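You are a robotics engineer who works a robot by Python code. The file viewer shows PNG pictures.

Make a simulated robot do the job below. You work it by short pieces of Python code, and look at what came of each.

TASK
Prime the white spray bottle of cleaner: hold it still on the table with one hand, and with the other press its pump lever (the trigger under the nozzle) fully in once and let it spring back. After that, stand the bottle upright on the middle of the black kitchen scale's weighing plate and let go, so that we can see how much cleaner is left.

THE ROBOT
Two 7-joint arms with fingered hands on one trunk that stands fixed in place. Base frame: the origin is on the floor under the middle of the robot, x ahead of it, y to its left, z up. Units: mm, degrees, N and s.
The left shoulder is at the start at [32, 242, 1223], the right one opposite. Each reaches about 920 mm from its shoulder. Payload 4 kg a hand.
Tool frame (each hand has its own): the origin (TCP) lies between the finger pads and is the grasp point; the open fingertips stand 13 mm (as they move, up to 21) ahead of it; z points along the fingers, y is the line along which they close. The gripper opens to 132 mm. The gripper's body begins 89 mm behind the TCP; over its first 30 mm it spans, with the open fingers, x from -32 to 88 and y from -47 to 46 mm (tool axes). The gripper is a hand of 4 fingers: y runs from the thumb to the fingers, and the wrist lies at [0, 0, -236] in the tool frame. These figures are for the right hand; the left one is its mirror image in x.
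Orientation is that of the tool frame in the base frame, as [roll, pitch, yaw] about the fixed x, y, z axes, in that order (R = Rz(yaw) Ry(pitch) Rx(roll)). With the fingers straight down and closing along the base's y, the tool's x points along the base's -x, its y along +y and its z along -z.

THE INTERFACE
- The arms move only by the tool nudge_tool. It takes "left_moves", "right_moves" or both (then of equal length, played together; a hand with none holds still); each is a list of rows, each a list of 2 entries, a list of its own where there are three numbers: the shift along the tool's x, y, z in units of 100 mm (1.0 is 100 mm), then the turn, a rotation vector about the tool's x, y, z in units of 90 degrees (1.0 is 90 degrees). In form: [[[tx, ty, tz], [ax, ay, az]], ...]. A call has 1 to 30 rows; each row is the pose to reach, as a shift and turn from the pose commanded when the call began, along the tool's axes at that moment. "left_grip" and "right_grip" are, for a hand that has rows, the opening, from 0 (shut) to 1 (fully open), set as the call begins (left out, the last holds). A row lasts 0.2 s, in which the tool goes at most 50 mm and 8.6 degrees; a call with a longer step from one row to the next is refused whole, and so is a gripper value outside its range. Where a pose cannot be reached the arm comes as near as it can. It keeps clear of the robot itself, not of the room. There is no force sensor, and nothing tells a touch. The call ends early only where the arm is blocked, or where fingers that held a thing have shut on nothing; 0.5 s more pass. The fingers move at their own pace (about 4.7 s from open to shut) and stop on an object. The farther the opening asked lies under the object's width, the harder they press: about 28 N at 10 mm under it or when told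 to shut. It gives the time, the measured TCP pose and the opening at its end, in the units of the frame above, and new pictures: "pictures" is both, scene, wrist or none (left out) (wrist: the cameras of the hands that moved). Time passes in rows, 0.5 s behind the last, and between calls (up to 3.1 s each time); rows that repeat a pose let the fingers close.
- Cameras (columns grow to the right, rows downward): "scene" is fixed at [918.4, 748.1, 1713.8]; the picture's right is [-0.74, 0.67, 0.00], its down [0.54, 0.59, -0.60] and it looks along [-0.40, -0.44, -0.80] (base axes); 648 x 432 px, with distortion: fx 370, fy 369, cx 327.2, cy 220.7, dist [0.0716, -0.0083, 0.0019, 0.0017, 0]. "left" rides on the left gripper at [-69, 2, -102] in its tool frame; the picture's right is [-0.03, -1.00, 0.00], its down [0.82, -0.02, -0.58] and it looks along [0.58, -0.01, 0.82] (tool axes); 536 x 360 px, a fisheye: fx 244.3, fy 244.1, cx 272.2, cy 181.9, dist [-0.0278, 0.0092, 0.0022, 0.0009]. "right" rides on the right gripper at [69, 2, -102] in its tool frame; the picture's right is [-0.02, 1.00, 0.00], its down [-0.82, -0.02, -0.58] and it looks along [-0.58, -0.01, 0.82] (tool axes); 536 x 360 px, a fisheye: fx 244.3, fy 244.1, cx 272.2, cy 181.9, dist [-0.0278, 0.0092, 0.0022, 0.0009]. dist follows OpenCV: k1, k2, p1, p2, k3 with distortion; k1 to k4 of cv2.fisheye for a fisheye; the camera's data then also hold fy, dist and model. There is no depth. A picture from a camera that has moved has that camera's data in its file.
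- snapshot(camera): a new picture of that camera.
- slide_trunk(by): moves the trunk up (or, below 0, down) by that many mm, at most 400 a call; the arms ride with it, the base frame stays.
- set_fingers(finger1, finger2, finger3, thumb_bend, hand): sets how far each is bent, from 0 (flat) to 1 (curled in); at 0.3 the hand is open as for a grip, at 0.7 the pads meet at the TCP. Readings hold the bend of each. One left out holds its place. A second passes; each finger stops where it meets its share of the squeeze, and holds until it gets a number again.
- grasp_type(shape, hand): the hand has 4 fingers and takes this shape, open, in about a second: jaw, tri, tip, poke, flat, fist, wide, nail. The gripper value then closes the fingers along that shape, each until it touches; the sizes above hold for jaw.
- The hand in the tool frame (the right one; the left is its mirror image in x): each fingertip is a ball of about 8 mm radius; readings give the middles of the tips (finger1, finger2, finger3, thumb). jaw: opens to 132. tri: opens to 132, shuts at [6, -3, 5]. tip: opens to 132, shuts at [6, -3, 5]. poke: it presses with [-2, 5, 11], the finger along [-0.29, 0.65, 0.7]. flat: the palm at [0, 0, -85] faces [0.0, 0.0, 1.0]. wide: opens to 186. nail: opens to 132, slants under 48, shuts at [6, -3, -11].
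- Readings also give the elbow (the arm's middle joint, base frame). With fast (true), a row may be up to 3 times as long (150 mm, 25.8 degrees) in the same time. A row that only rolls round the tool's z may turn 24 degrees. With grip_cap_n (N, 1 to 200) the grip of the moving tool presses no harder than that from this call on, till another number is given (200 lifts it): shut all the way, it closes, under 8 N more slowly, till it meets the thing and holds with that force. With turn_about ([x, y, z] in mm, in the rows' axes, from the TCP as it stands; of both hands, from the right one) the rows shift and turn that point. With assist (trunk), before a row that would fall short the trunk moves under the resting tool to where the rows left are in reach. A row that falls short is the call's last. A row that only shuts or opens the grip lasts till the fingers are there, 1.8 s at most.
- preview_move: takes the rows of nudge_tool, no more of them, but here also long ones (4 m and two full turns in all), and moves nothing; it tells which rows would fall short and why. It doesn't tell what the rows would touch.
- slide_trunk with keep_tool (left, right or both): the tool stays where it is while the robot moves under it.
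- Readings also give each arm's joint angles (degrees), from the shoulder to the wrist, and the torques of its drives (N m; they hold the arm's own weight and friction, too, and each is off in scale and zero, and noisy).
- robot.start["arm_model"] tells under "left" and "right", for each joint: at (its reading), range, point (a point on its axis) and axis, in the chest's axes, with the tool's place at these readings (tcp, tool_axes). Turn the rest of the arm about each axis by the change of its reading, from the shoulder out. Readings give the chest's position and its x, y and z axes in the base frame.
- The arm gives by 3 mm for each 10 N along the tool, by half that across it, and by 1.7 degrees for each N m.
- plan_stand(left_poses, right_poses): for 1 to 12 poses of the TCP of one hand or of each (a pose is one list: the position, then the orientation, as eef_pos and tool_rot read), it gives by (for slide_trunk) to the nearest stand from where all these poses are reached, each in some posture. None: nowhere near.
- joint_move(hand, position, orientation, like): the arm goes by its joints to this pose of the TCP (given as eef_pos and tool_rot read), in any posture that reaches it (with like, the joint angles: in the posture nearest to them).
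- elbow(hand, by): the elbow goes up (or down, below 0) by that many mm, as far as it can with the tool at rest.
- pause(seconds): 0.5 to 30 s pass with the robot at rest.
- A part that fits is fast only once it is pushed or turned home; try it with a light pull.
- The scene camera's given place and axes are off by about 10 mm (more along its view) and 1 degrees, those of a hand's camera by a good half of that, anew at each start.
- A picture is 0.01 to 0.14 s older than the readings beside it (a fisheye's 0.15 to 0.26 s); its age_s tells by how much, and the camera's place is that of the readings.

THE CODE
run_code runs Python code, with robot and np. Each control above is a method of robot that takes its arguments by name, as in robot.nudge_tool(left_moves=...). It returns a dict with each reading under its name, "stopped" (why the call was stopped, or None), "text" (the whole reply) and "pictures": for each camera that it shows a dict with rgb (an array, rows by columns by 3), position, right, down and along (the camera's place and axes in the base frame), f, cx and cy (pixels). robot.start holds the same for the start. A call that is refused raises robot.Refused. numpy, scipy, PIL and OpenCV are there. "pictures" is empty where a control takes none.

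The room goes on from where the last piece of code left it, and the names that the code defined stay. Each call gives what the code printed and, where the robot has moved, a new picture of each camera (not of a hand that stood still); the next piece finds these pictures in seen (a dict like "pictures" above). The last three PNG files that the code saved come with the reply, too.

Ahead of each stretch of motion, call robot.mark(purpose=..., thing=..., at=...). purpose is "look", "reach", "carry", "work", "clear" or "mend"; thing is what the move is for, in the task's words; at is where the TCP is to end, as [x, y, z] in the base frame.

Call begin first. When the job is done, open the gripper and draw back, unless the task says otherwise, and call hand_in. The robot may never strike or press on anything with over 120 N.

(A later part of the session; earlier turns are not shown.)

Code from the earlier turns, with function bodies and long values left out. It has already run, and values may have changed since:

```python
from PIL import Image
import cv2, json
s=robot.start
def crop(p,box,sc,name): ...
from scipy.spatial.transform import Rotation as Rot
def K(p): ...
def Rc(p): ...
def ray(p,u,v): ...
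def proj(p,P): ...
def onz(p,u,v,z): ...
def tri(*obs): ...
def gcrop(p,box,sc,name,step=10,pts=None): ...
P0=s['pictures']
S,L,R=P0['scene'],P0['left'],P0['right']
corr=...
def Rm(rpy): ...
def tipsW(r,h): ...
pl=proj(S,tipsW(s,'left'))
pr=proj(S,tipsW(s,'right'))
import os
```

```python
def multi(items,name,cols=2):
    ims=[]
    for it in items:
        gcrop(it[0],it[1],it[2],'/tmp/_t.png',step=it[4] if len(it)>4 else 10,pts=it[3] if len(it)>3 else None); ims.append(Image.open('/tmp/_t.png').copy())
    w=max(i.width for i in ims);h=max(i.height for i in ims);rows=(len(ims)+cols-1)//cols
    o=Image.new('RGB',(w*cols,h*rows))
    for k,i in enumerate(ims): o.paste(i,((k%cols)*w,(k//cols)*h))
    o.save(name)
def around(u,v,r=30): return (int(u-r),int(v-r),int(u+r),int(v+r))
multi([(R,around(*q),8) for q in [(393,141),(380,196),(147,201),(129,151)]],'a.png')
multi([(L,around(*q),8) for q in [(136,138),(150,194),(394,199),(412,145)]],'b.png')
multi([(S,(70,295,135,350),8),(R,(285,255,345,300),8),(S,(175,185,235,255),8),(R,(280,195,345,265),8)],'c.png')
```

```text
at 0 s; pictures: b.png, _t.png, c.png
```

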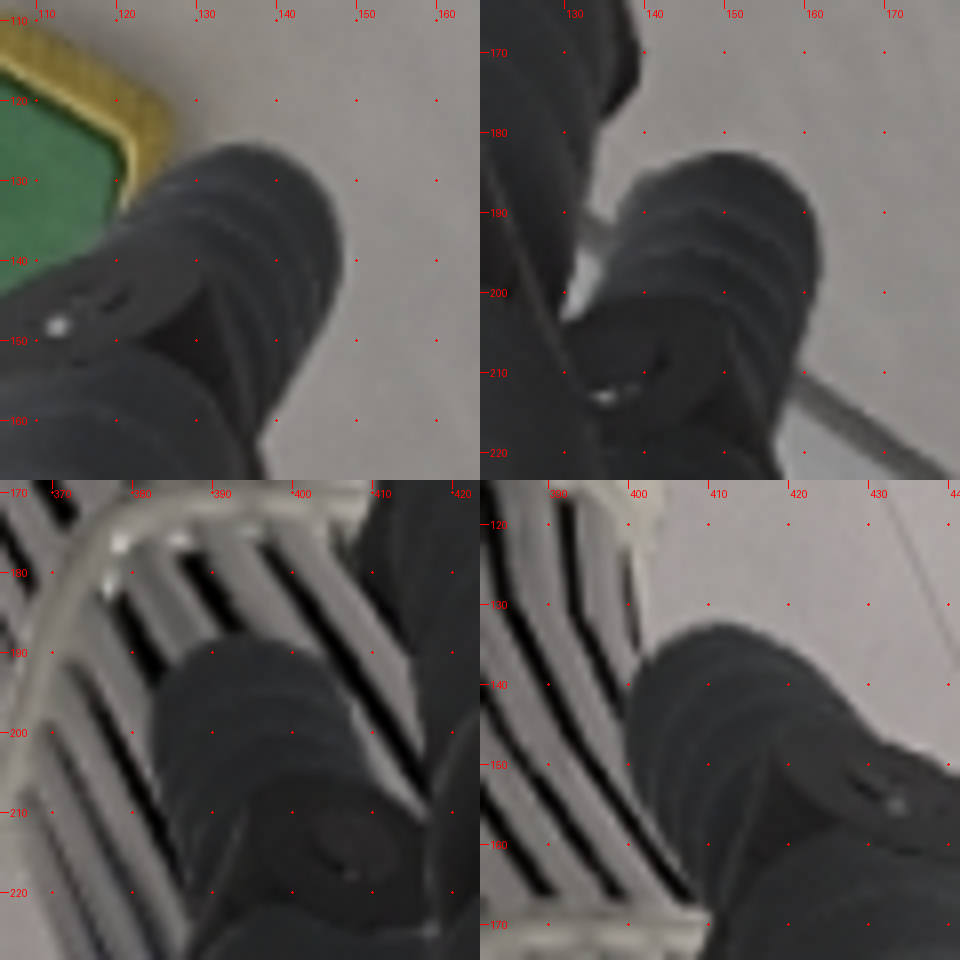

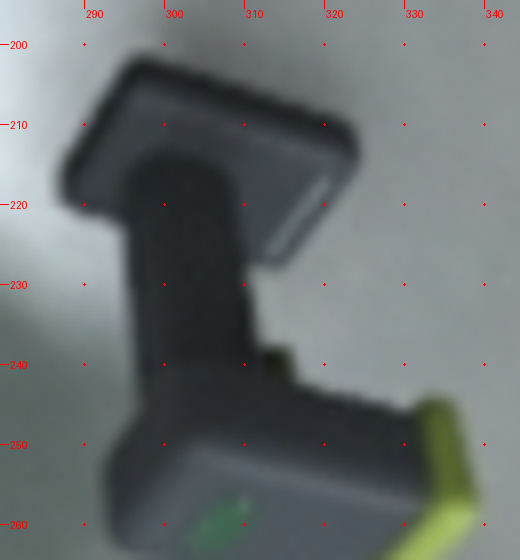

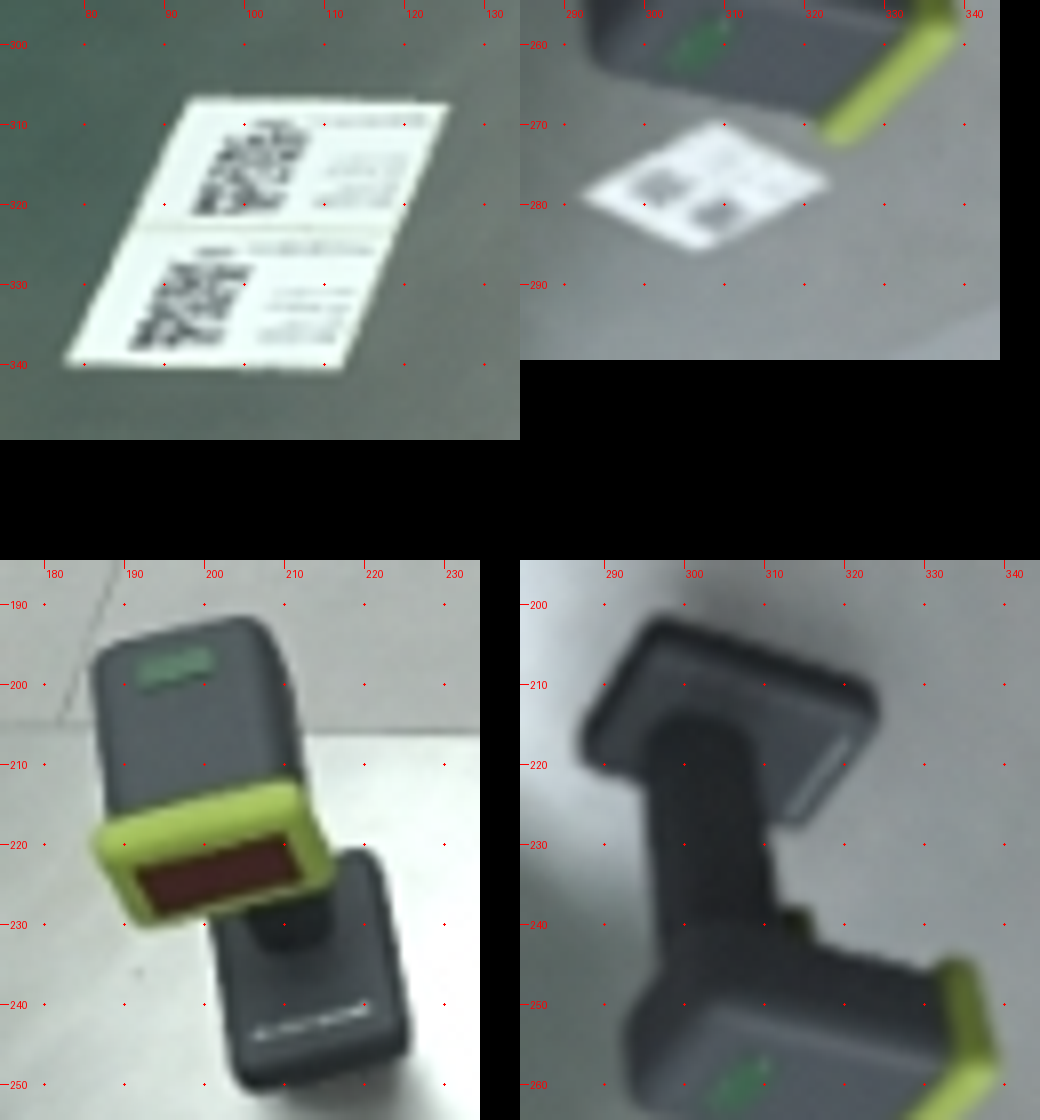

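View /workdir/runs/start0/a.png

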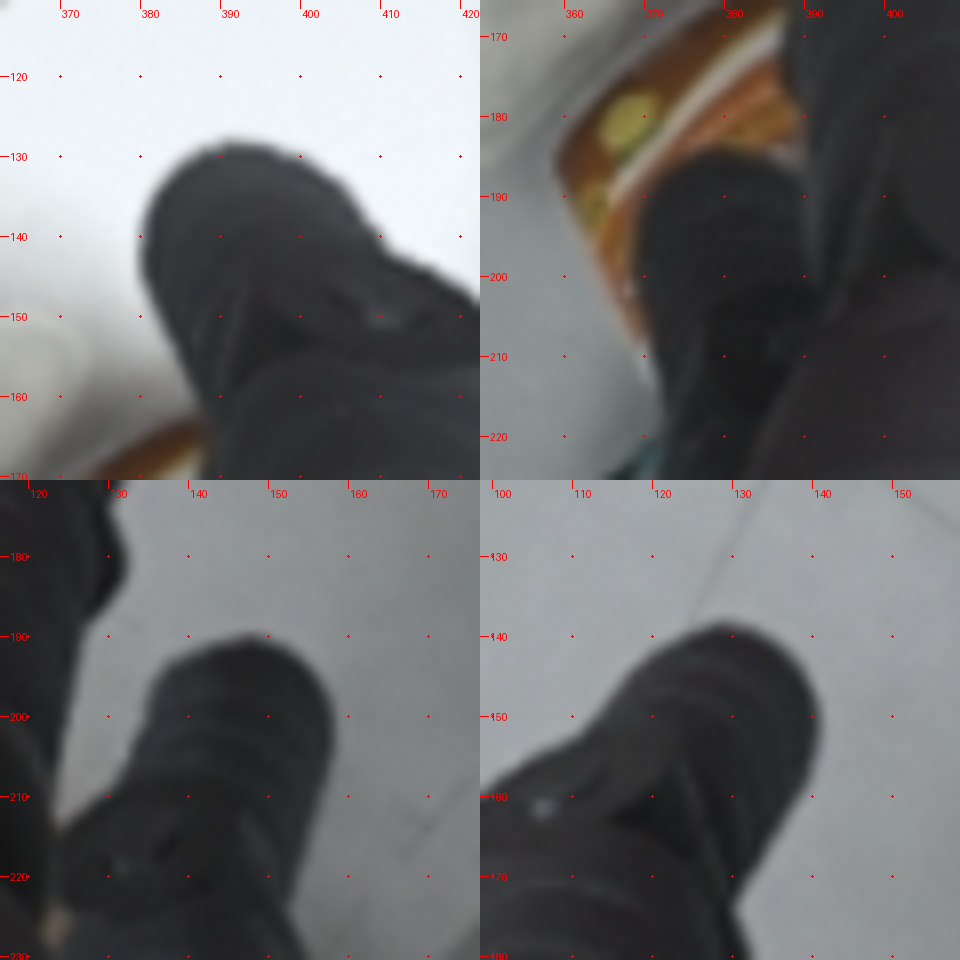

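```python
from scipy.optimize import least_squares
from PIL import ImageDraw
def gimg(p,box,sc,step=10,pts=None):
    im=Image.fromarray(p['rgb'] if isinstance(p,dict) else p).crop(box)
    im=im.resize((im.width*sc,im.height*sc),Image.BICUBIC); d=ImageDraw.Draw(im)
    for u in range((box[0]//step+1)*step,box[2],step):
        x=(u-box[0]+.5)*sc; d.line([(x,0),(x,8)],fill=(255,0,0)); d.text((x+2,8),str(u),fill=(255,0,0))
        for v in range((box[1]//step+1)*step,box[3],step):
            y=(v-box[1]+.5)*sc; d.ellipse([x-1,y-1,x+1,y+1],fill=(255,0,0))
    for v in range((box[1]//step+1)*step,box[3],step):
        y=(v-box[1]+.5)*sc; d.line([(0,y),(8,y)],fill=(255,0,0)); d.text((10,y-5),str(v),fill=(255,0,0))
    if pts is not None:
        for u,v in pts:
            x=(u-box[0]+.5)*sc;y=(v-box[1]+.5)*sc; d.ellipse([x-1.5,y-1.5,x+1.5,y+1.5],fill=(0,80,255))
    return im
def multi(items,name,cols=2):
    ims=[gimg(it[0],it[1],it[2],step=it[4] if len(it)>4 else 10,pts=it[3] if len(it)>3 else None) for it in items]
    w=max(i.width for i in ims);h=max(i.height for i in ims);rows=(len(ims)+cols-1)//cols
    o=Image.new('RGB',(w*cols,h*rows))
    for k,i in enumerate(ims): o.paste(i,((k%cols)*w,(k//cols)*h))
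    o.save(name)
CAL={c:np.zeros(6) for c in('scene','left','right')}
def fix(p,c,x=None):
    x=CAL[c] if x is None else x
    q=dict(p); M=Rc(p); q['position']=p['position']+M@x[:3]; M2=M@Rot.from_rotvec(np.radians(x[3:])).as_matrix()
    q['right'],q['down'],q['along']=M2.T; return q
known=[] # (cam,pic,X,uv,sigma)
for X,uv in zip(tipsW(s,'right'),[(394,142),(381,196),(146,202.3),(127.4,152.3)]): known.append(('right',R,X,uv,2.5))
for X,uv in zip(tipsW(s,'left'),[(134.5,139.5),(150,195),(395,200.5),(413.5,146.3)]): known.append(('left',L,X,uv,2.5))
for X,uv in zip(tipsW(s,'left'),[(435.3,201.2),(446.8,191.9),None,(380,162.5)]):
    if uv: known.append(('scene',S,X,uv,.7))
for X,uv in zip(tipsW(s,'right'),[(306,64.2),(294.6,70.2),(258.2,46.3),(269.5,41.2)]): known.append(('scene',S,X,uv,.7))
feats={} # name:(ontable,[(cam,pic,uv)])
for k,v in corr.items(): feats[k]=(k[0] in'B1',[(c,p,x) for c,p,x in zip(('scene','left','right'),(S,L,R),v) if x])
for k,a,b,t in [('q1',(93,306.5),(291.8,278.8),1),('q2',(126,307.4),(309,269.3),1),('q3',(112.3,340.7),(323.8,277.3),1),('q4',(77.2,340),(307,286.2),1),('led',(196.4,198),(307,260),0),('txt',(213.3,242.2),(316.8,221.7),0),('logo',(331.7,395.3),(457.5,213),0),('lid1',(405.7,414.5),(488.7,187.7),0),('lid2',(459.7,418.2),(508.3,169),0)]:
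    feats[k]=(t,[('scene',S,a),('right',R,b)])
def bundle(verbose=True):
    global ZT,PT
    names=list(feats); cs=['scene','left','right']
    X0=[tri(*[(fix(p,c),*uv) for c,p,uv in feats[n][1]])[0] for n in names]
    x0=np.r_[np.concatenate([CAL[c] for c in cs]),835,np.ravel(X0)]
    sg={'scene':np.array([7,7,12,.7,.7,.7]),'left':np.array([4,4,6,.4,.4,.4]),'right':np.array([4,4,6,.4,.4,.4])}
    def f(x):
        cal={c:x[6*i:6*i+6] for i,c in enumerate(cs)}; r=[cal[c]/sg[c] for c in cs]
        for c,p,X,uv,sig in known: r.append((proj(fix(p,c,cal[c]),X)[0]-uv)/sig)
        for i,n in enumerate(names):
            X=x[19+3*i:22+3*i]
            if feats[n][0]: r.append([(X[2]-x[18])/.5])
            for c,p,uv in feats[n][1]: r.append((proj(fix(p,c,cal[c]),X)[0]-uv)/(.5 if c=='scene' else .7))
        return np.concatenate(r)
    o=least_squares(f,x0,loss='soft_l1',f_scale=2)
    for i,c in enumerate(cs): CAL[c]=o.x[6*i:6*i+6]
    ZT=o.x[18]; PT={n:o.x[19+3*i:22+3*i] for i,n in enumerate(names)}
    sd=np.sqrt(np.diag(np.linalg.inv(o.jac.T@o.jac)))
    print({c:CAL[c].round(2) for c in cs},'ZT',ZT.round(1),sd[18].round(1),'cost',o.cost)
    if verbose:
        for n in names: print(n,PT[n].round(1),[(proj(fix(p,c),PT[n])[0]-uv).round(1).tolist() for c,p,uv in feats[n][1]])
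        for c,p,X,uv,sig in known: print(c,(proj(fix(p,c),X)[0]-uv).round(1))
bundle()
Sf,Rf=fix(S,'scene'),fix(R,'right')
print('nozzle',tri((Sf,296.2,188.2),(Rf,444,238.5)),tri((Sf,296,193),(Rf,447,243.5)))
multi([(R,(425,222,465,262),12),(S,(275,178,315,218),12)],'a.png')
```

```text
{'scene': array([ 4.67,  0.86, -4.97, -0.12, -0.54,  0.54]), 'left': array([-0.88,  0.01,  4.03,  0.03,  0.22, -0.12]), 'right': array([ 6.93, -0.49, -2.09,  0.1 ,  0.14,  0.28])} ZT 838.0 2.2 cost 9.855148453593753
B_top [323.5 610.5 838. ] [[-0.1, 0.4], [0.2, 0.4], [-0.2, 0.0]]
B_bot [265.7 559.8 838. ] [[-0.1, 0.2], [0.1, 0.1], [0.0, -0.2]]
1_bot [350.4 464.5 837.9] [[0.0, -0.0], [0.2, -0.2], [0.5, -0.1]]
1_top [407.7 514.4 837.9] [[0.1, -0.1], [0.3, -0.1]]
knob [464.5 665.  897.5] [[0.1, -0.1], [-0.0, -0.5], [0.1, -0.5]]
blue [534.9 725.4 848.2] [[-0.5, 0.1], [-0.3, 0.4], [0.5, -0.3]]
q1 [1093.8   64.3  837.9] [[-0.0, -0.1], [0.2, 0.1]]
q2 [1036.7  122.1  837.9] [[-0.0, -0.1], [0.3, 0.3]]
q3 [1094.8  180.8  838. ] [[0.0, 0.0], [-0.1, -0.1]]
q4 [1152.1  123.2  838. ] [[0.0, 0.1], [-0.1, -0.2]]
led [760.4  76.1 998.1] [[0.1, 0.0], [-0.1, 0.1]]
txt [779.2 118.4 860.4] [[0.0, 0.0], [-0.0, 0.0]]
logo [799.9 622.3 853.6] [[0.1, -0.0], [-0.4, 0.3]]
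lid1 [708.5 749.7 842.3] [[0.2, -0.0], [-0.6, 0.3]]
lid2 [631.1 826.8 842. ] [[0.1, -0.0], [-0.5, 0.2]]
right [0.3 1.1]
right [-0.   0.1]
right [ 0.4 -2.1]
right [0.9 0.3]
left [ 0.5 -0.2]
left [-0.7 -0.3]
left [-1.3 -1.1]
left [-0.4  1.5]
scene [-0.2 -0.2]
scene [-0.  -0.2]
scene [0.8 0.4]
scene [-0.4  0.3]
scene [-0.3 -0.2]
scene [ 0.3 -0.1]
scene [-0.1 -0.4]
nozzle (array([ 605.9,  297.3, 1099.9]), [0.1, 0.1]) (array([ 617.2,  309.9, 1103.2]), [0.6, 0.6])
at 0 s; pictures: a.png
```

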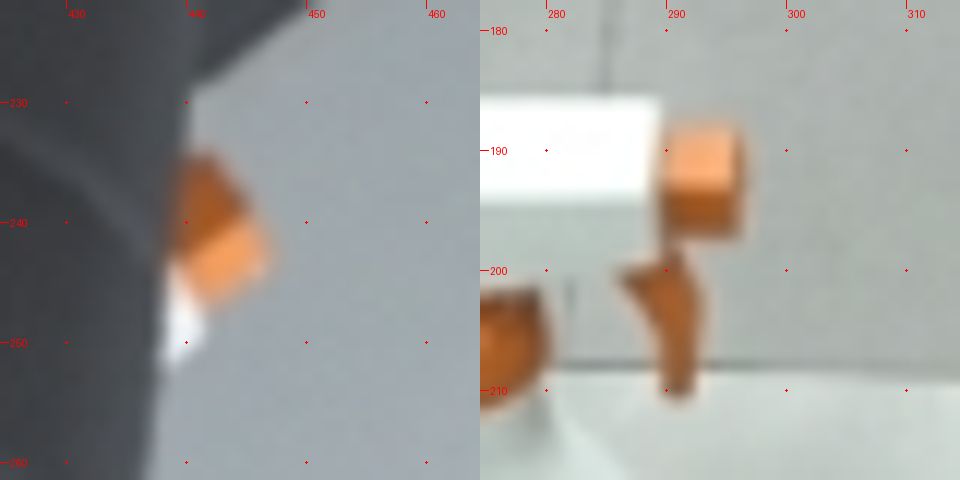

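```python
for uv in [(260,186),(289.5,185.5),(260,194.6),(289,194.2)]: print(onz(Sf,*uv,1105).round(1))
# average several snapshots for less grain
imgs=[robot.snapshot(camera='scene')['pictures']['scene']['rgb'].astype(float) for i in range(6)]
Sa=dict(Sf); Sa['rgb']=np.mean(imgs,0).astype(np.uint8)
def rect(p,O,e1,e2,r1,r2,sc,name=None,step=20):
    a=np.arange(r1[0],r1[1],1/sc); b=np.arange(r2[1],r2[0],-1/sc); A,B=np.meshgrid(a,b)
    P=np.array(O)+A[...,None]*np.array(e1)+B[...,None]*np.array(e2)
    uv=proj(p,P.reshape(-1,3)).reshape(*A.shape,2).astype(np.float32)
    im=Image.fromarray(cv2.remap(p['rgb'],uv[...,0],uv[...,1],cv2.INTER_CUBIC)); d=ImageDraw.Draw(im)
    for u in range((r1[0]//step+1)*step,r1[1],step):
        x=(u-r1[0])*sc; d.text((x+2,2),str(u),fill=(255,0,0))
        for v in range((r2[0]//step+1)*step,r2[1],step):
            y=(r2[1]-v)*sc; d.ellipse([x-1,y-1,x+1,y+1],fill=(255,0,0))
    for v in range((r2[0]//step+1)*step,r2[1],step): d.text((2,(r2[1]-v)*sc-5),str(v),fill=(255,0,0))
    if name: im.save(name)
    return im
rect(Sa,[0,0,853],[0,-1,0],[1,0,0],(-850,50),(250,1050),1.1,'a.png',50)
```

```text
[ 663.1  241.5 1105. ]
[ 614.2  284.9 1105. ]
[ 678.   261.9 1105. ]
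[ 631.  304. 1105.]
at 0 s; pictures: a.png
```

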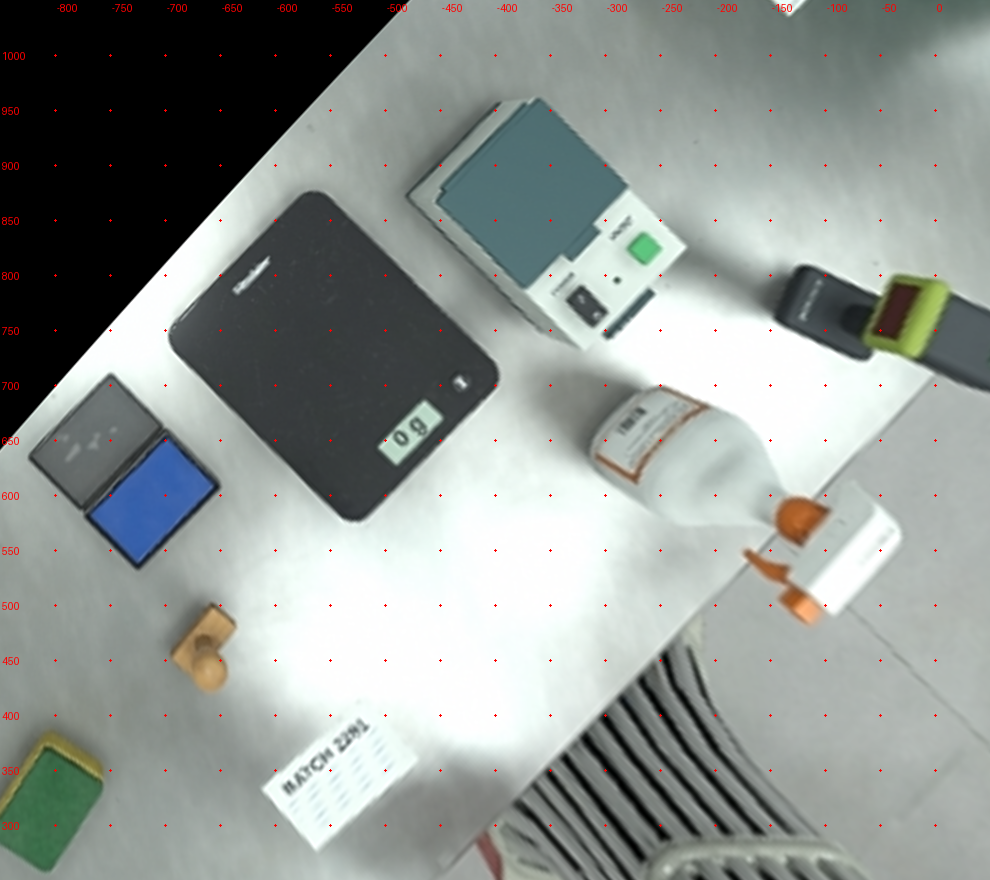

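```python
th=np.radians(138.4); n=np.array([np.cos(th),np.sin(th),0]); up=np.array([0,0,1.]); m=np.cross(n,up) # m: away from the robot
print(n,m)
O=np.array([622.6,294.5,0])-40*n; print(O)
rect(Sa,O,n,up,(-90,110),(800,1140),3,'a.png',10)
for uv in [(283,261.3),(270,260),(296,259.5),(265,256.5),(301.5,254)]:
    X=onz(Sf,*uv,ZT); print(uv,X.round(),((X-O)@n).round(),((X-O)@m).round())
for uv in [(358.5,186),(387,162.5),(370,172)]:
    for z in (ZT+10,): 
        X=onz(Rf,*uv,z); print('R',uv,X.round(),((X-O)@n).round(),((X-O)@m).round())
```

```text
[-0.74779809  0.66392621  0.        ] [ 0.66392621  0.74779809 -0.        ]
[652.51192362 267.94295149   0.        ]
(283, 261.3) [670. 285. 838.] -1.0 25.0
(270, 260) [693. 258. 838.] -37.0 20.0
(296, 259.5) [640. 305. 838.] 34.0 20.0
(265, 256.5) [697. 240. 838.] -52.0 8.0
(301.5, 254) [618. 302. 838.] 48.0 2.0
R (358.5, 186) [675. 218. 848.] -50.0 -22.0
R (387, 162.5) [608. 282. 848.] 43.0 -20.0
R (370, 172) [634. 241. 848.] -4.0 -32.0
at 0 s; pictures: a.png
```

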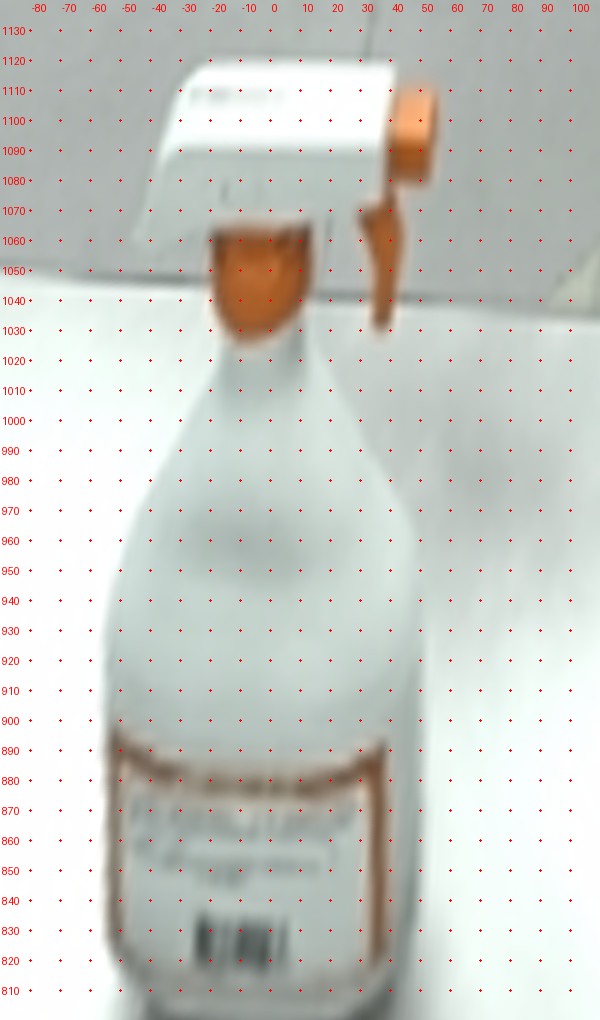

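```python
from scipy.spatial.transform import Slerp
C=O-3*n-3*m; print(C)
CMD={h:(np.array(s[h+'_eef_pos']),Rm(s[h+'_tool_rot'])) for h in('left','right')}
def rpy(M): return Rot.from_matrix(M).as_euler('xyz',degrees=True)
def frame(z,y):
    z=np.array(z,float);z/=np.linalg.norm(z);y=y-z*(y@z);y/=np.linalg.norm(y);return np.array([np.cross(y,z),y,z]).T
def rows(h,poses):
    p0,R0=CMD[h]
    return [[(R0.T@(p-p0)/100).tolist(),(Rot.from_matrix(R0.T@M).as_rotvec(degrees=True)/90).tolist()] for p,M in poses]
def ease(t): return t*t*(3-2*t)
def bez(P,t):
    P=[np.array(p,float) for p in P]
    while len(P)>1: P=[a+(b-a)*t for a,b in zip(P,P[1:])]
    return P[0]
def path(h,pts,M,N,start=None):
    p0,R0=start or CMD[h]; sl=Slerp([0,1],Rot.from_matrix([R0,M]))
    return [(bez([p0]+list(pts),ease(k/N)),sl(ease(k/N)).as_matrix()) for k in range(1,N+1)]
def steps(h,poses):
    q=[CMD[h]]+poses
    return round(max(np.linalg.norm(a[0]-b[0]) for a,b in zip(q,q[1:])),1),round(max(np.degrees(Rot.from_matrix(a[1].T@b[1]).magnitude()) for a,b in zip(q,q[1:])),1)
def show(r):
    for k,v in r.items():
        if k not in('pictures','text'): print(k,v)
def go(left=None,right=None,**kw):
    a={}
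    if left: a['left_moves']=rows('left',left)
    if right: a['right_moves']=rows('right',right)
    r=robot.nudge_tool(**a,**kw)
    for h,q in(('left',left),('right',right)):
        if q:
            if r['stopped'] is None: CMD[h]=q[-1]
            else: CMD[h]=(np.array(r[h+'_eef_pos']),Rm(r[h+'_tool_rot']))
            print(h,'err',(np.array(r[h+'_eef_pos'])-q[-1][0]).round(1),Rot.from_matrix(Rm(r[h+'_tool_rot'])@q[-1][1].T).as_rotvec(degrees=True).round(1))
    print(r['text']); return r
tl=np.radians(12)
RL=frame(-n*np.cos(tl)-up*np.sin(tl),m); GL=C+up*903
RR=frame(m,n); GR=C+13*n-6*m+up*1062
preL=GL-140*RL[:,2]; preR=GR-110*m
pl=path('left',[preL+70*n+40*up,preL],RL,20); pr=path('right',[preR-70*m+20*up,preR],RR,20)
print(steps('left',pl),steps('right',pr),preL,preR)
print(robot.preview_move(left_moves=rows('left',pl+[(GL,RL)]),right_moves=rows('right',pr+[(GR,RR)]))['text'])
for yaw in (0,20,42,60):
    RL2=Rot.from_euler('z',yaw,degrees=True).as_matrix()@RL
    print(yaw,robot.preview_move(left_moves=rows('left',pl+[(GL,RL),(GL+50*up,RL),(np.array([727,545,960.]),RL2),(np.array([727,545,918.]),RL2)]))['text'])
```

```text
[652.76353925 263.70777858   0.        ]
(np.float64(22.3), np.float64(6.5)) (np.float64(24.1), np.float64(7.5)) [550.35957213 354.62627506 932.10763671] [ 566.02672341  185.59424085 1062.        ]
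every row is in reach
left fingertips at the last pose, as now bent (base frame): [[709.0, 313.0, 920.0], [703.0, 318.0, 885.0], [605.0, 208.0, 885.0], [611.0, 203.0, 920.0]]
right fingertips at the last pose, as now bent (base frame): [[585.0, 322.0, 1045.0], [585.0, 322.0, 1081.0], [696.0, 224.0, 1081.0], [696.0, 224.0, 1045.0]]
0 left hand would fall short: row 23, 24 (row 23: joint 7 at its end (1 is at the shoulder); short by 98.0 mm and 0.0 degrees; the last pose is in reach with the trunk moved by -150.0 mm; with assist the robot looks for a place from which the rows are in reach)
left fingertips at the last pose, as now bent (base frame): [[783.0, 595.0, 936.0], [777.0, 600.0, 901.0], [679.0, 489.0, 900.0], [685.0, 484.0, 936.0]]
20 left hand would fall short: row 24 (row 24: joint 7 at its end (1 is at the shoulder); short by 19.0 mm and 0.0 degrees; another posture of the arm reaches the last pose; with assist the robot looks for a place from which the rows are in reach)
left fingertips at the last pose, as now bent (base frame): [[763.0, 611.0, 936.0], [756.0, 614.0, 901.0], [701.0, 476.0, 900.0], [708.0, 473.0, 936.0]]
42 every row is in reach
left fingertips at the last pose, as now bent (base frame): [[736.0, 619.0, 936.0], [728.0, 619.0, 901.0], [729.0, 471.0, 900.0], [737.0, 471.0, 936.0]]
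60 every row is in reach
left fingertips at the last pose, as now bent (base frame): [[712.0, 618.0, 936.0], [705.0, 616.0, 901.0], [752.0, 475.0, 900.0], [759.0, 478.0, 936.0]]
at 0 s; pictures: scene
```

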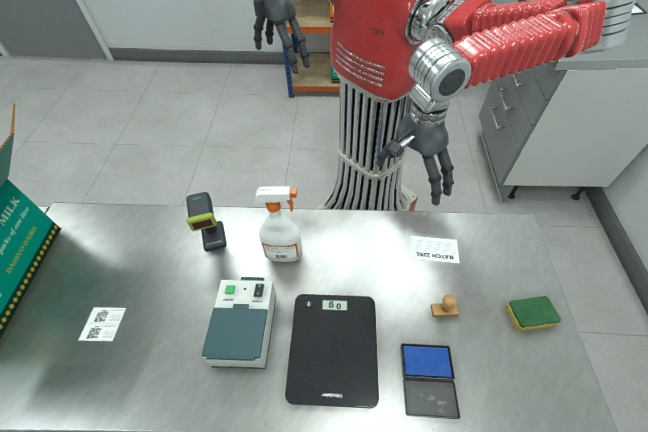

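```python
AM=s['arm_model']
def fk(h,q,r=s):
    a=AM[h]; M=np.eye(3); t=np.zeros(3); pts=[]
    for i in range(7):
        p=np.array(a['point'][i]); pts.append(M@p+t)
        Q=Rot.from_rotvec(np.array(a['axis'][i])*np.radians(q[i]-a['at'][i])).as_matrix()
        t=t+M@(p-Q@p); M=M@Q
    Ch=np.array(r['chest axes']).T; c=np.array(r['chest position'])
    return c+Ch@(M@np.array(a['tcp'])+t),Ch@M@np.array(a['tool_axes']).T,c+np.array(pts)@Ch.T
def ik(h,p,M,q0,r=s,w=.02):
    lo,hi=np.array(AM[h]['range']).T
    def f(q):
        P,Q,_=fk(h,q,r); return np.r_[P-p,3*Rot.from_matrix(Q@M.T).as_rotvec(degrees=True),w*(q-q0)]
    o=least_squares(f,np.clip(q0,lo+.1,hi-.1),bounds=(lo,hi)); return o.x,np.linalg.norm(o.fun[:6])
def sim(h,poses,r=s,every=3):
    q=np.array(r[h+'_joint angles'])
    for i,(p,M) in enumerate(poses):
        q,e=ik(h,p,M,q,r)
        if i%every==0 or i==len(poses)-1:
            pts=fk(h,q,r)[2]; print(i,p.round(),q.round(),round(e,1),'elb',pts[3].round(),'wr',pts[5].round())
    return q
RL2=Rot.from_euler('z',50,degrees=True).as_matrix()@RL
sim('left',pl+path('left',[GL],RL,6,pl[-1])+path('left',[GL+80*up,[727,545,1000],[727,545,918]],RL2,15,(GL,RL)))
sim('right',pr+path('right',[GR],RR,6,pr[-1]))
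```

```text
0 [ 426.  468. 1141.] [-15. 115.  24. 102. -65.  89. -70.] 0.0 elb [ 108.  557. 1368.] wr [ 424.  469. 1378.]
3 [ 440.  455. 1110.] [-14. 109.  23. 107. -71.  81. -70.] 0.0 elb [  98.  572. 1337.] wr [ 409.  469. 1344.]
6 [ 465.  433. 1058.] [-15.  98.  21. 114. -82.  68. -73.] 0.0 elb [  78.  591. 1271.] wr [ 384.  472. 1276.]
9 [ 493.  407. 1005.] [-18.  86.  17. 117. -91.  49. -84.] 0.0 elb [  55.  596. 1199.] wr [ 362.  482. 1187.]
12 [519. 383. 965.] [ -10.   74.    3.  113.  -87.   33. -108.] 0.0 elb [  42.  582. 1120.] wr [ 357.  494. 1095.]
15 [539. 365. 942.] [  -4.   55.    3.  104.  -75.   37. -141.] 0.0 elb [  39.  533. 1019.] wr [ 366.  504. 1022.]
18 [550. 355. 933.] [  -1.   46.    5.   97.  -69.   43. -158.] 0.0 elb [ 49. 497. 976.] wr [376. 508. 984.]
21 [577. 331. 925.] [   6.   43.   -1.   94.  -72.   42. -157.] 0.0 elb [ 76. 483. 965.] wr [404. 484. 974.]
24 [645. 270. 905.] [  19.   35.  -12.   84.  -79.   39. -156.] 0.0 elb [145. 441. 950.] wr [472. 424. 954.]
27 [653. 266. 914.] [  20.   35.  -13.   86.  -83.   35. -151.] 0.0 elb [148. 442. 952.] wr [474. 412. 963.]
30 [665. 311. 952.] [  19.   40.  -12.   92.  -99.   28. -129.] 0.0 elb [139. 463. 965.] wr [ 462.  421. 1001.]
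33 [695. 425. 972.] [  21.   41.   -6.   86. -111.   27. -117.] 0.0 elb [146. 473. 977.] wr [ 471.  482. 1021.]
36 [721. 522. 952.] [  26.   38.   -2.   74. -122.   22. -113.] 0.0 elb [169. 459. 976.] wr [ 490.  523. 1001.]
39 [727. 545. 921.] [  26.   30.    5.   69. -137.   20. -108.] 0.0 elb [184. 421. 955.] wr [498. 514. 970.]
40 [727. 545. 918.] [  26.   29.    5.   69. -138.   20. -108.] 0.0 elb [185. 417. 953.] wr [498. 511. 967.]
0 [ 401.    4. 1209.] [ 104.   13.  -66.   98.  105. -114.    0.] 0.0 elb [ 374. -292. 1304.] wr [ 399.    3. 1445.]
3 [ 424.   29. 1185.] [ 102.   12.  -68.  101.   96. -108.   -3.] 0.0 elb [ 377. -290. 1291.] wr [ 389.   11. 1418.]
6 [ 461.   70. 1147.] [ 98.  13. -72. 108.  77. -95.  -8.] 0.0 elb [ 381. -294. 1263.] wr [ 372.   19. 1359.]
9 [ 501.  114. 1109.] [ 91.  15. -80. 114.  51. -79. -10.] 0.0 elb [ 382. -304. 1219.] wr [ 361.   18. 1274.]
12 [ 534.  150. 1082.] [ 82.  17. -87. 114.  21. -62. -10.] 0.0 elb [ 375. -314. 1161.] wr [ 368.   13. 1180.]
15 [ 556.  174. 1067.] [ 72.  17. -88. 107.  -5. -46.  -8.] 0.0 elb [ 358. -317. 1103.] wr [ 390.    9. 1104.]
18 [ 565.  185. 1062.] [ 65.  16. -85. 102. -22. -35.  -5.] 0.0 elb [ 343. -313. 1065.] wr [ 408.    9. 1065.]
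21 [ 585.  207. 1062.] [ 66.  12. -84.  95. -23. -32.  -4.] 0.0 elb [ 347. -288. 1065.] wr [ 428.   30. 1062.]
24 [ 634.  262. 1062.] [ 67.   1. -82.  76. -25. -24.  -1.] 0.0 elb [ 353. -219. 1072.] wr [ 477.   85. 1062.]
25 [ 639.  268. 1062.] [ 67.  -0. -81.  73. -26. -23.  -1.] 0.0 elb [ 353. -210. 1073.] wr [ 482.   91. 1062.]
at 0 s; pictures: none, as the robot has not moved
```

```python
GR=C+6*n-6*m+up*1062; preR=GR-100*m
pl=path('left',[preL+70*n+40*up,preL],RL,20); pr=path('right',[preR-70*m+20*up,preR],RR,20)
robot.mark(purpose='reach',thing='white spray bottle',at=GL.round().tolist())
r1=go(left=pl,right=pr)
```

```text
left err [ 1.5 -0.3  1. ] [0.1 0.1 0. ]
right err [-1.8  1.1  1.3] [-0.1  0.1  0. ]
time: 5.6
left_eef_pos: [551.9, 354.3, 933.1]
left_tool_rot: [-179.9, 77.9, 138.5]
left_finger_gap: 132.1
left_shape: jaw
left_bend: [0.3, 0.3, 0.3, 0.3]
left_fingertips: [[-18.5, 73.4, 5.2], [18.1, 74.1, 5.1], [17.6, -73.4, 5.7], [-18.5, -73.4, 4.7]]
left_joint angles: [-0.1, 44.5, 5.4, 97.1, -69.3, 44.2, -158.1]
left_joint torques: [10.68, 15.63, 5.06, 5.85, 0.74, -0.69, 0.05]
left_elbow: [49.6, 489.5, 974.0]
right_eef_pos: [576.1, 189.5, 1063.3]
right_tool_rot: [164.9, 89.9, -146.7]
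right_finger_gap: 131.7
right_shape: jaw
right_bend: [0.3, 0.3, 0.3, 0.3]
right_fingertips: [[17.5, 73.6, 5.7], [-18.5, 73.4, 5.1], [-17.9, -73.9, 5.3], [17.6, -73.5, 4.0]]
right_joint angles: [70.8, 15.7, -90.1, 99.0, -25.1, -35.4, 4.1]
right_joint torques: [19.36, -1.13, 9.97, 3.19, -0.69, 0.0, 0.07]
right_elbow: [356.8, -305.7, 1090.6]
left joints allow a turn about the tool's z of: [10.0, -360.0]
right joints allow a turn about the tool's z of: [180.0, -240.0]
trunk travel left (down, up): [-449.0, 306.0]
chest position: [13.5, 0.4, 1221.4]
chest axes: [[0.9988, 0.0, -0.0485], [0.0, 1.0, 0.0], [0.0485, 0.0, 0.9988]]
at 6 s; pictures: scene, right, left
```

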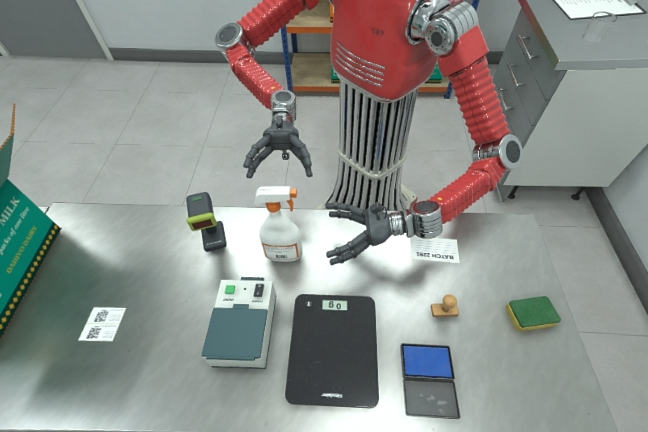

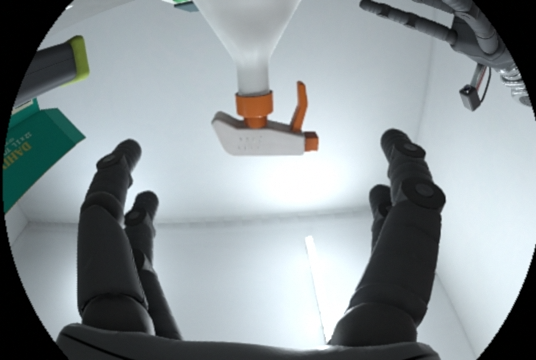

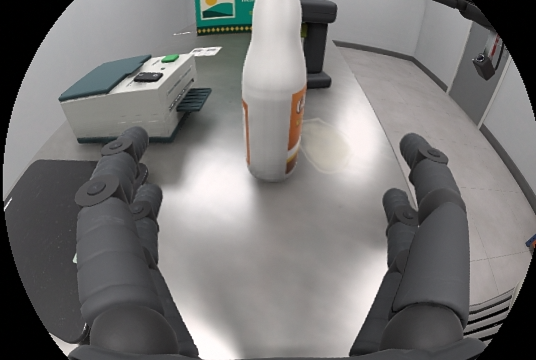

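```python
P1=dict(seen); S1,L1,R1=[fix(P1[c],c) for c in('scene','left','right')]
rect(R1,C,n,up,(-70,90),(970,1130),6,'a.png',10)
rect(L1,C,-m,up,(-70,70),(800,1030),4,'b.png',10)
gcrop(R1,(200,60,330,170),8,'c.png')
```

```text
at 6 s; pictures: a.png, b.png, c.png
```

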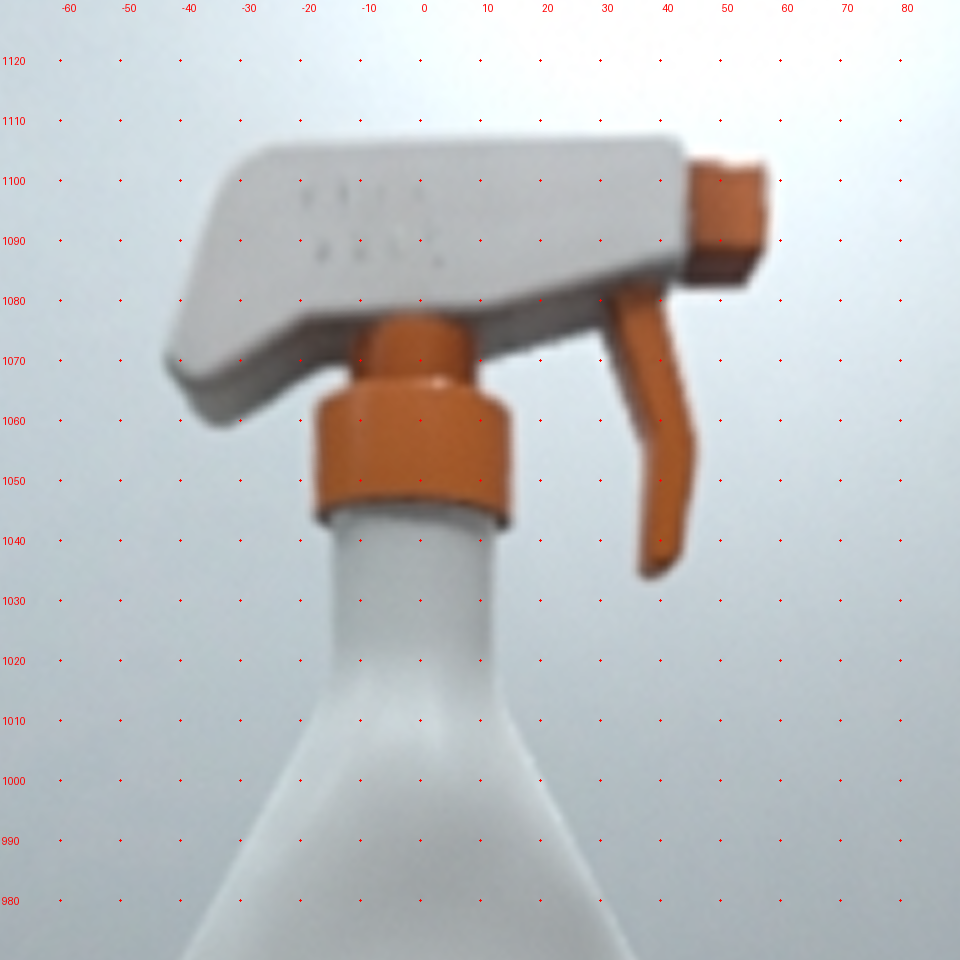

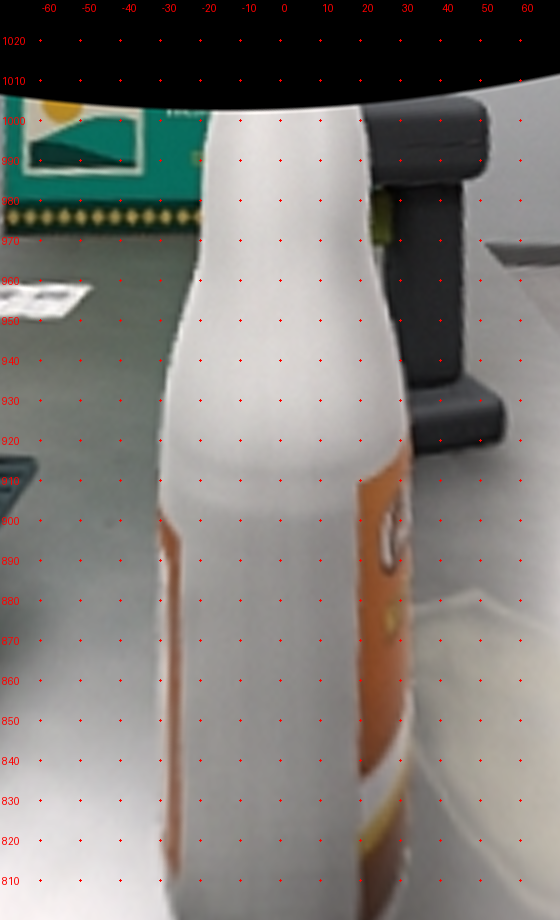

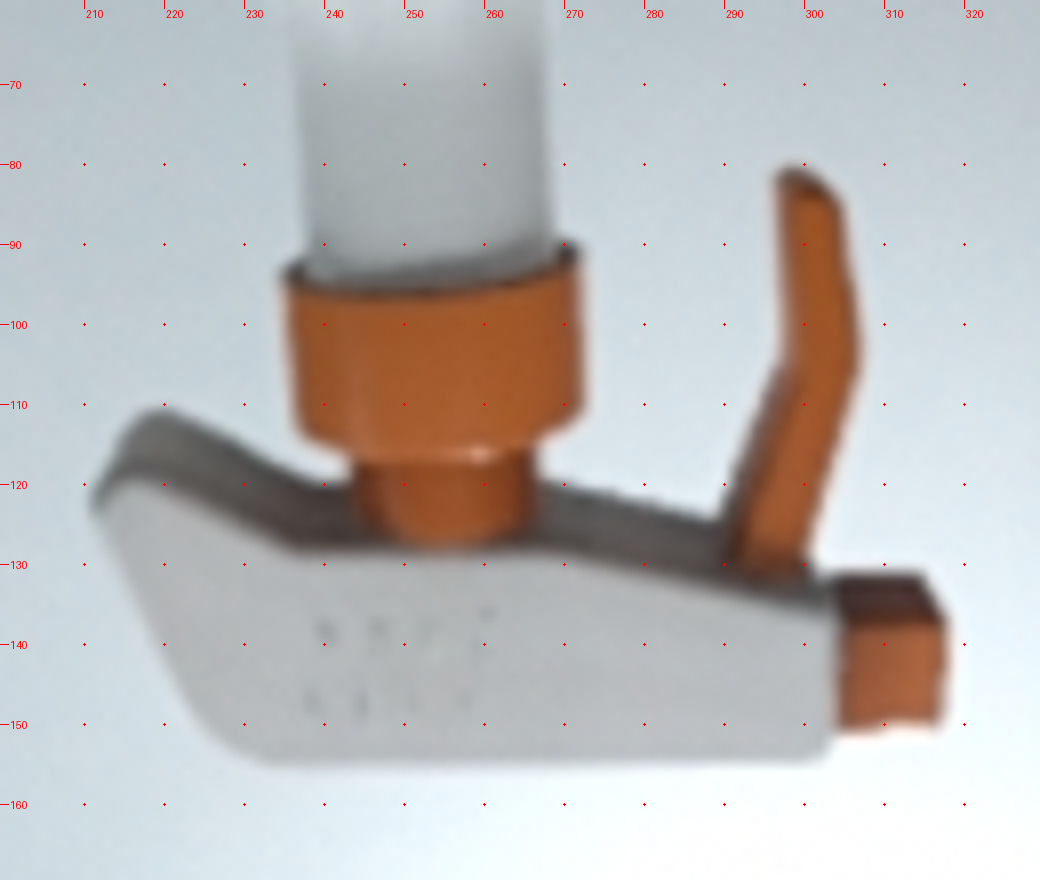

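```python
C=C-1.3*n-1.3*m
th=np.radians(136); n=np.array([np.cos(th),np.sin(th),0]); m=np.cross(n,up)
RL=frame(-n*np.cos(tl)-up*np.sin(tl),m); GL=C+4*n+up*901
robot.mark(purpose='reach',thing='white spray bottle (hold its body)',at=GL.round().tolist())
pl=path('left',[GL],RL,8)
r=go(left=pl,left_grip=0.68)
r2=go(left=[(GL,RL)],left_grip=0.0)
```

```text
left err [-0.1  1.4 -0.8] [-0.1  0.2  0.2]
time: 8.3
left_eef_pos: [649.9, 266.1, 900.2]
left_tool_rot: [-179.1, 77.9, 137.1]
left_finger_gap: 89.8
left_shape: jaw
left_bend: [0.43, 0.43, 0.43, 0.43]
left_fingertips: [[-17.4, 53.5, 5.1], [18.1, 53.3, 5.2], [18.6, -52.5, 5.2], [-18.5, -53.4, 5.8]]
left_joint angles: [21.2, 33.8, -11.7, 81.2, -77.8, 42.3, -159.0]
left_joint torques: [17.38, 10.71, 4.31, 6.74, 0.8, -0.45, 0.03]
left_elbow: [156.0, 433.6, 948.0]
right_eef_pos: [576.2, 189.6, 1063.3]
right_tool_rot: [165.6, 89.8, -145.9]
right_finger_gap: 131.7
right_shape: jaw
right_bend: [0.3, 0.3, 0.3, 0.3]
right_fingertips: [[17.5, 73.6, 5.7], [-18.5, 73.4, 5.1], [-17.9, -73.9, 5.3], [17.6, -73.5, 4.0]]
right_joint angles: [70.8, 15.7, -90.0, 99.0, -25.1, -35.4, 4.1]
right_joint torques: [19.04, -1.05, 9.78, 3.55, -0.71, 0.0, 0.04]
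right_elbow: [356.8, -305.7, 1090.6]
left joints allow a turn about the tool's z of: [10.0, -360.0]
trunk travel left (down, up): [-449.0, 306.0]
chest position: [13.7, 0.4, 1221.4]
chest axes: [[0.9988, 0.0, -0.0487], [0.0, 1.0, -0.0001], [0.0487, 0.0001, 0.9988]]
left err [ 1.7 -1.6 -0.6] [-0.   0.2  0.3]
time: 10.8
left_eef_pos: [651.7, 263.1, 900.4]
left_tool_rot: [-179.3, 77.9, 137.0]
left_finger_gap: 50.6
left_shape: jaw
left_bend: [0.55, 0.55, 0.55, 0.54]
left_fingertips: [[-18.1, 31.5, 4.7], [17.0, 32.4, 5.1], [17.2, -32.8, 5.4], [-17.6, -33.7, 4.6]]
left_joint angles: [21.4, 33.8, -11.8, 81.1, -77.8, 42.4, -159.0]
left_joint torques: [18.92, 11.37, 4.32, 7.03, 0.76, -1.14, 0.12]
left_elbow: [156.9, 432.2, 953.5]
right_eef_pos: [576.3, 189.5, 1063.3]
right_tool_rot: [164.5, 89.8, -147.0]
right_finger_gap: 131.7
right_shape: jaw
right_bend: [0.3, 0.3, 0.3, 0.3]
right_fingertips: [[17.5, 73.6, 5.7], [-18.5, 73.4, 5.1], [-17.9, -73.9, 5.3], [17.6, -73.5, 4.0]]
right_joint angles: [70.8, 15.7, -90.0, 99.0, -25.1, -35.4, 4.1]
right_joint torques: [19.27, -1.42, 9.89, 3.13, -0.72, 0.04, 0.05]
right_elbow: [356.8, -305.7, 1090.6]
left joints allow a turn about the tool's z of: [10.0, -360.0]
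trunk travel left (down, up): [-449.0, 306.0]
chest position: [13.8, 0.3, 1221.4]
chest axes: [[0.9988, 0.0, -0.0488], [0.0, 1.0, 0.0], [0.0488, 0.0, 0.9988]]
at 11 s; pictures: scene, left
```

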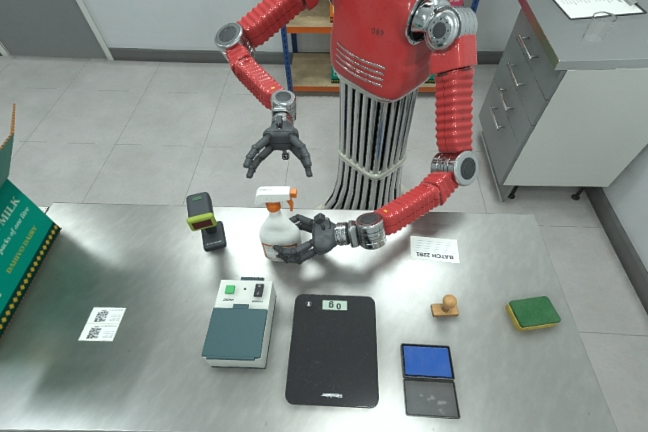

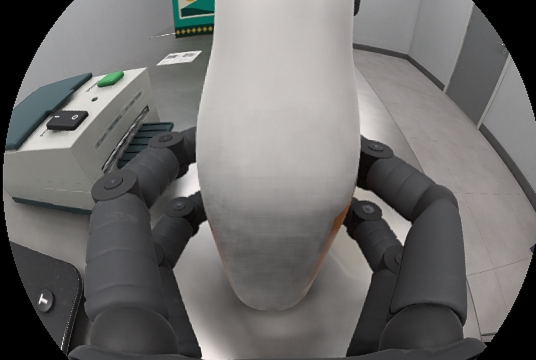

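```python
def snap(c):
    return fix(robot.snapshot(camera=c)['pictures'][c],c)
S2,L2,R2=snap('scene'),snap('left'),snap('right')
rr=robot.snapshot(camera='left'); print(rr['text'])
a=rect(R1,C,n,up,(-70,90),(970,1130),4,None,10); b=rect(R2,C,n,up,(-70,90),(970,1130),4,None,10)
Image.fromarray(np.hstack([a,b])).save('a.png')
gcrop(S2,(245,175,355,280),9,'b.png',pts=proj(S2,tipsW(r2,'left')))
gcrop(L2,(70,0,470,340),2,'c.png',step=50,pts=proj(L2,tipsW(r2,'left')))
```

```text
taken
at 11 s; pictures: a.png, b.png, c.png
```

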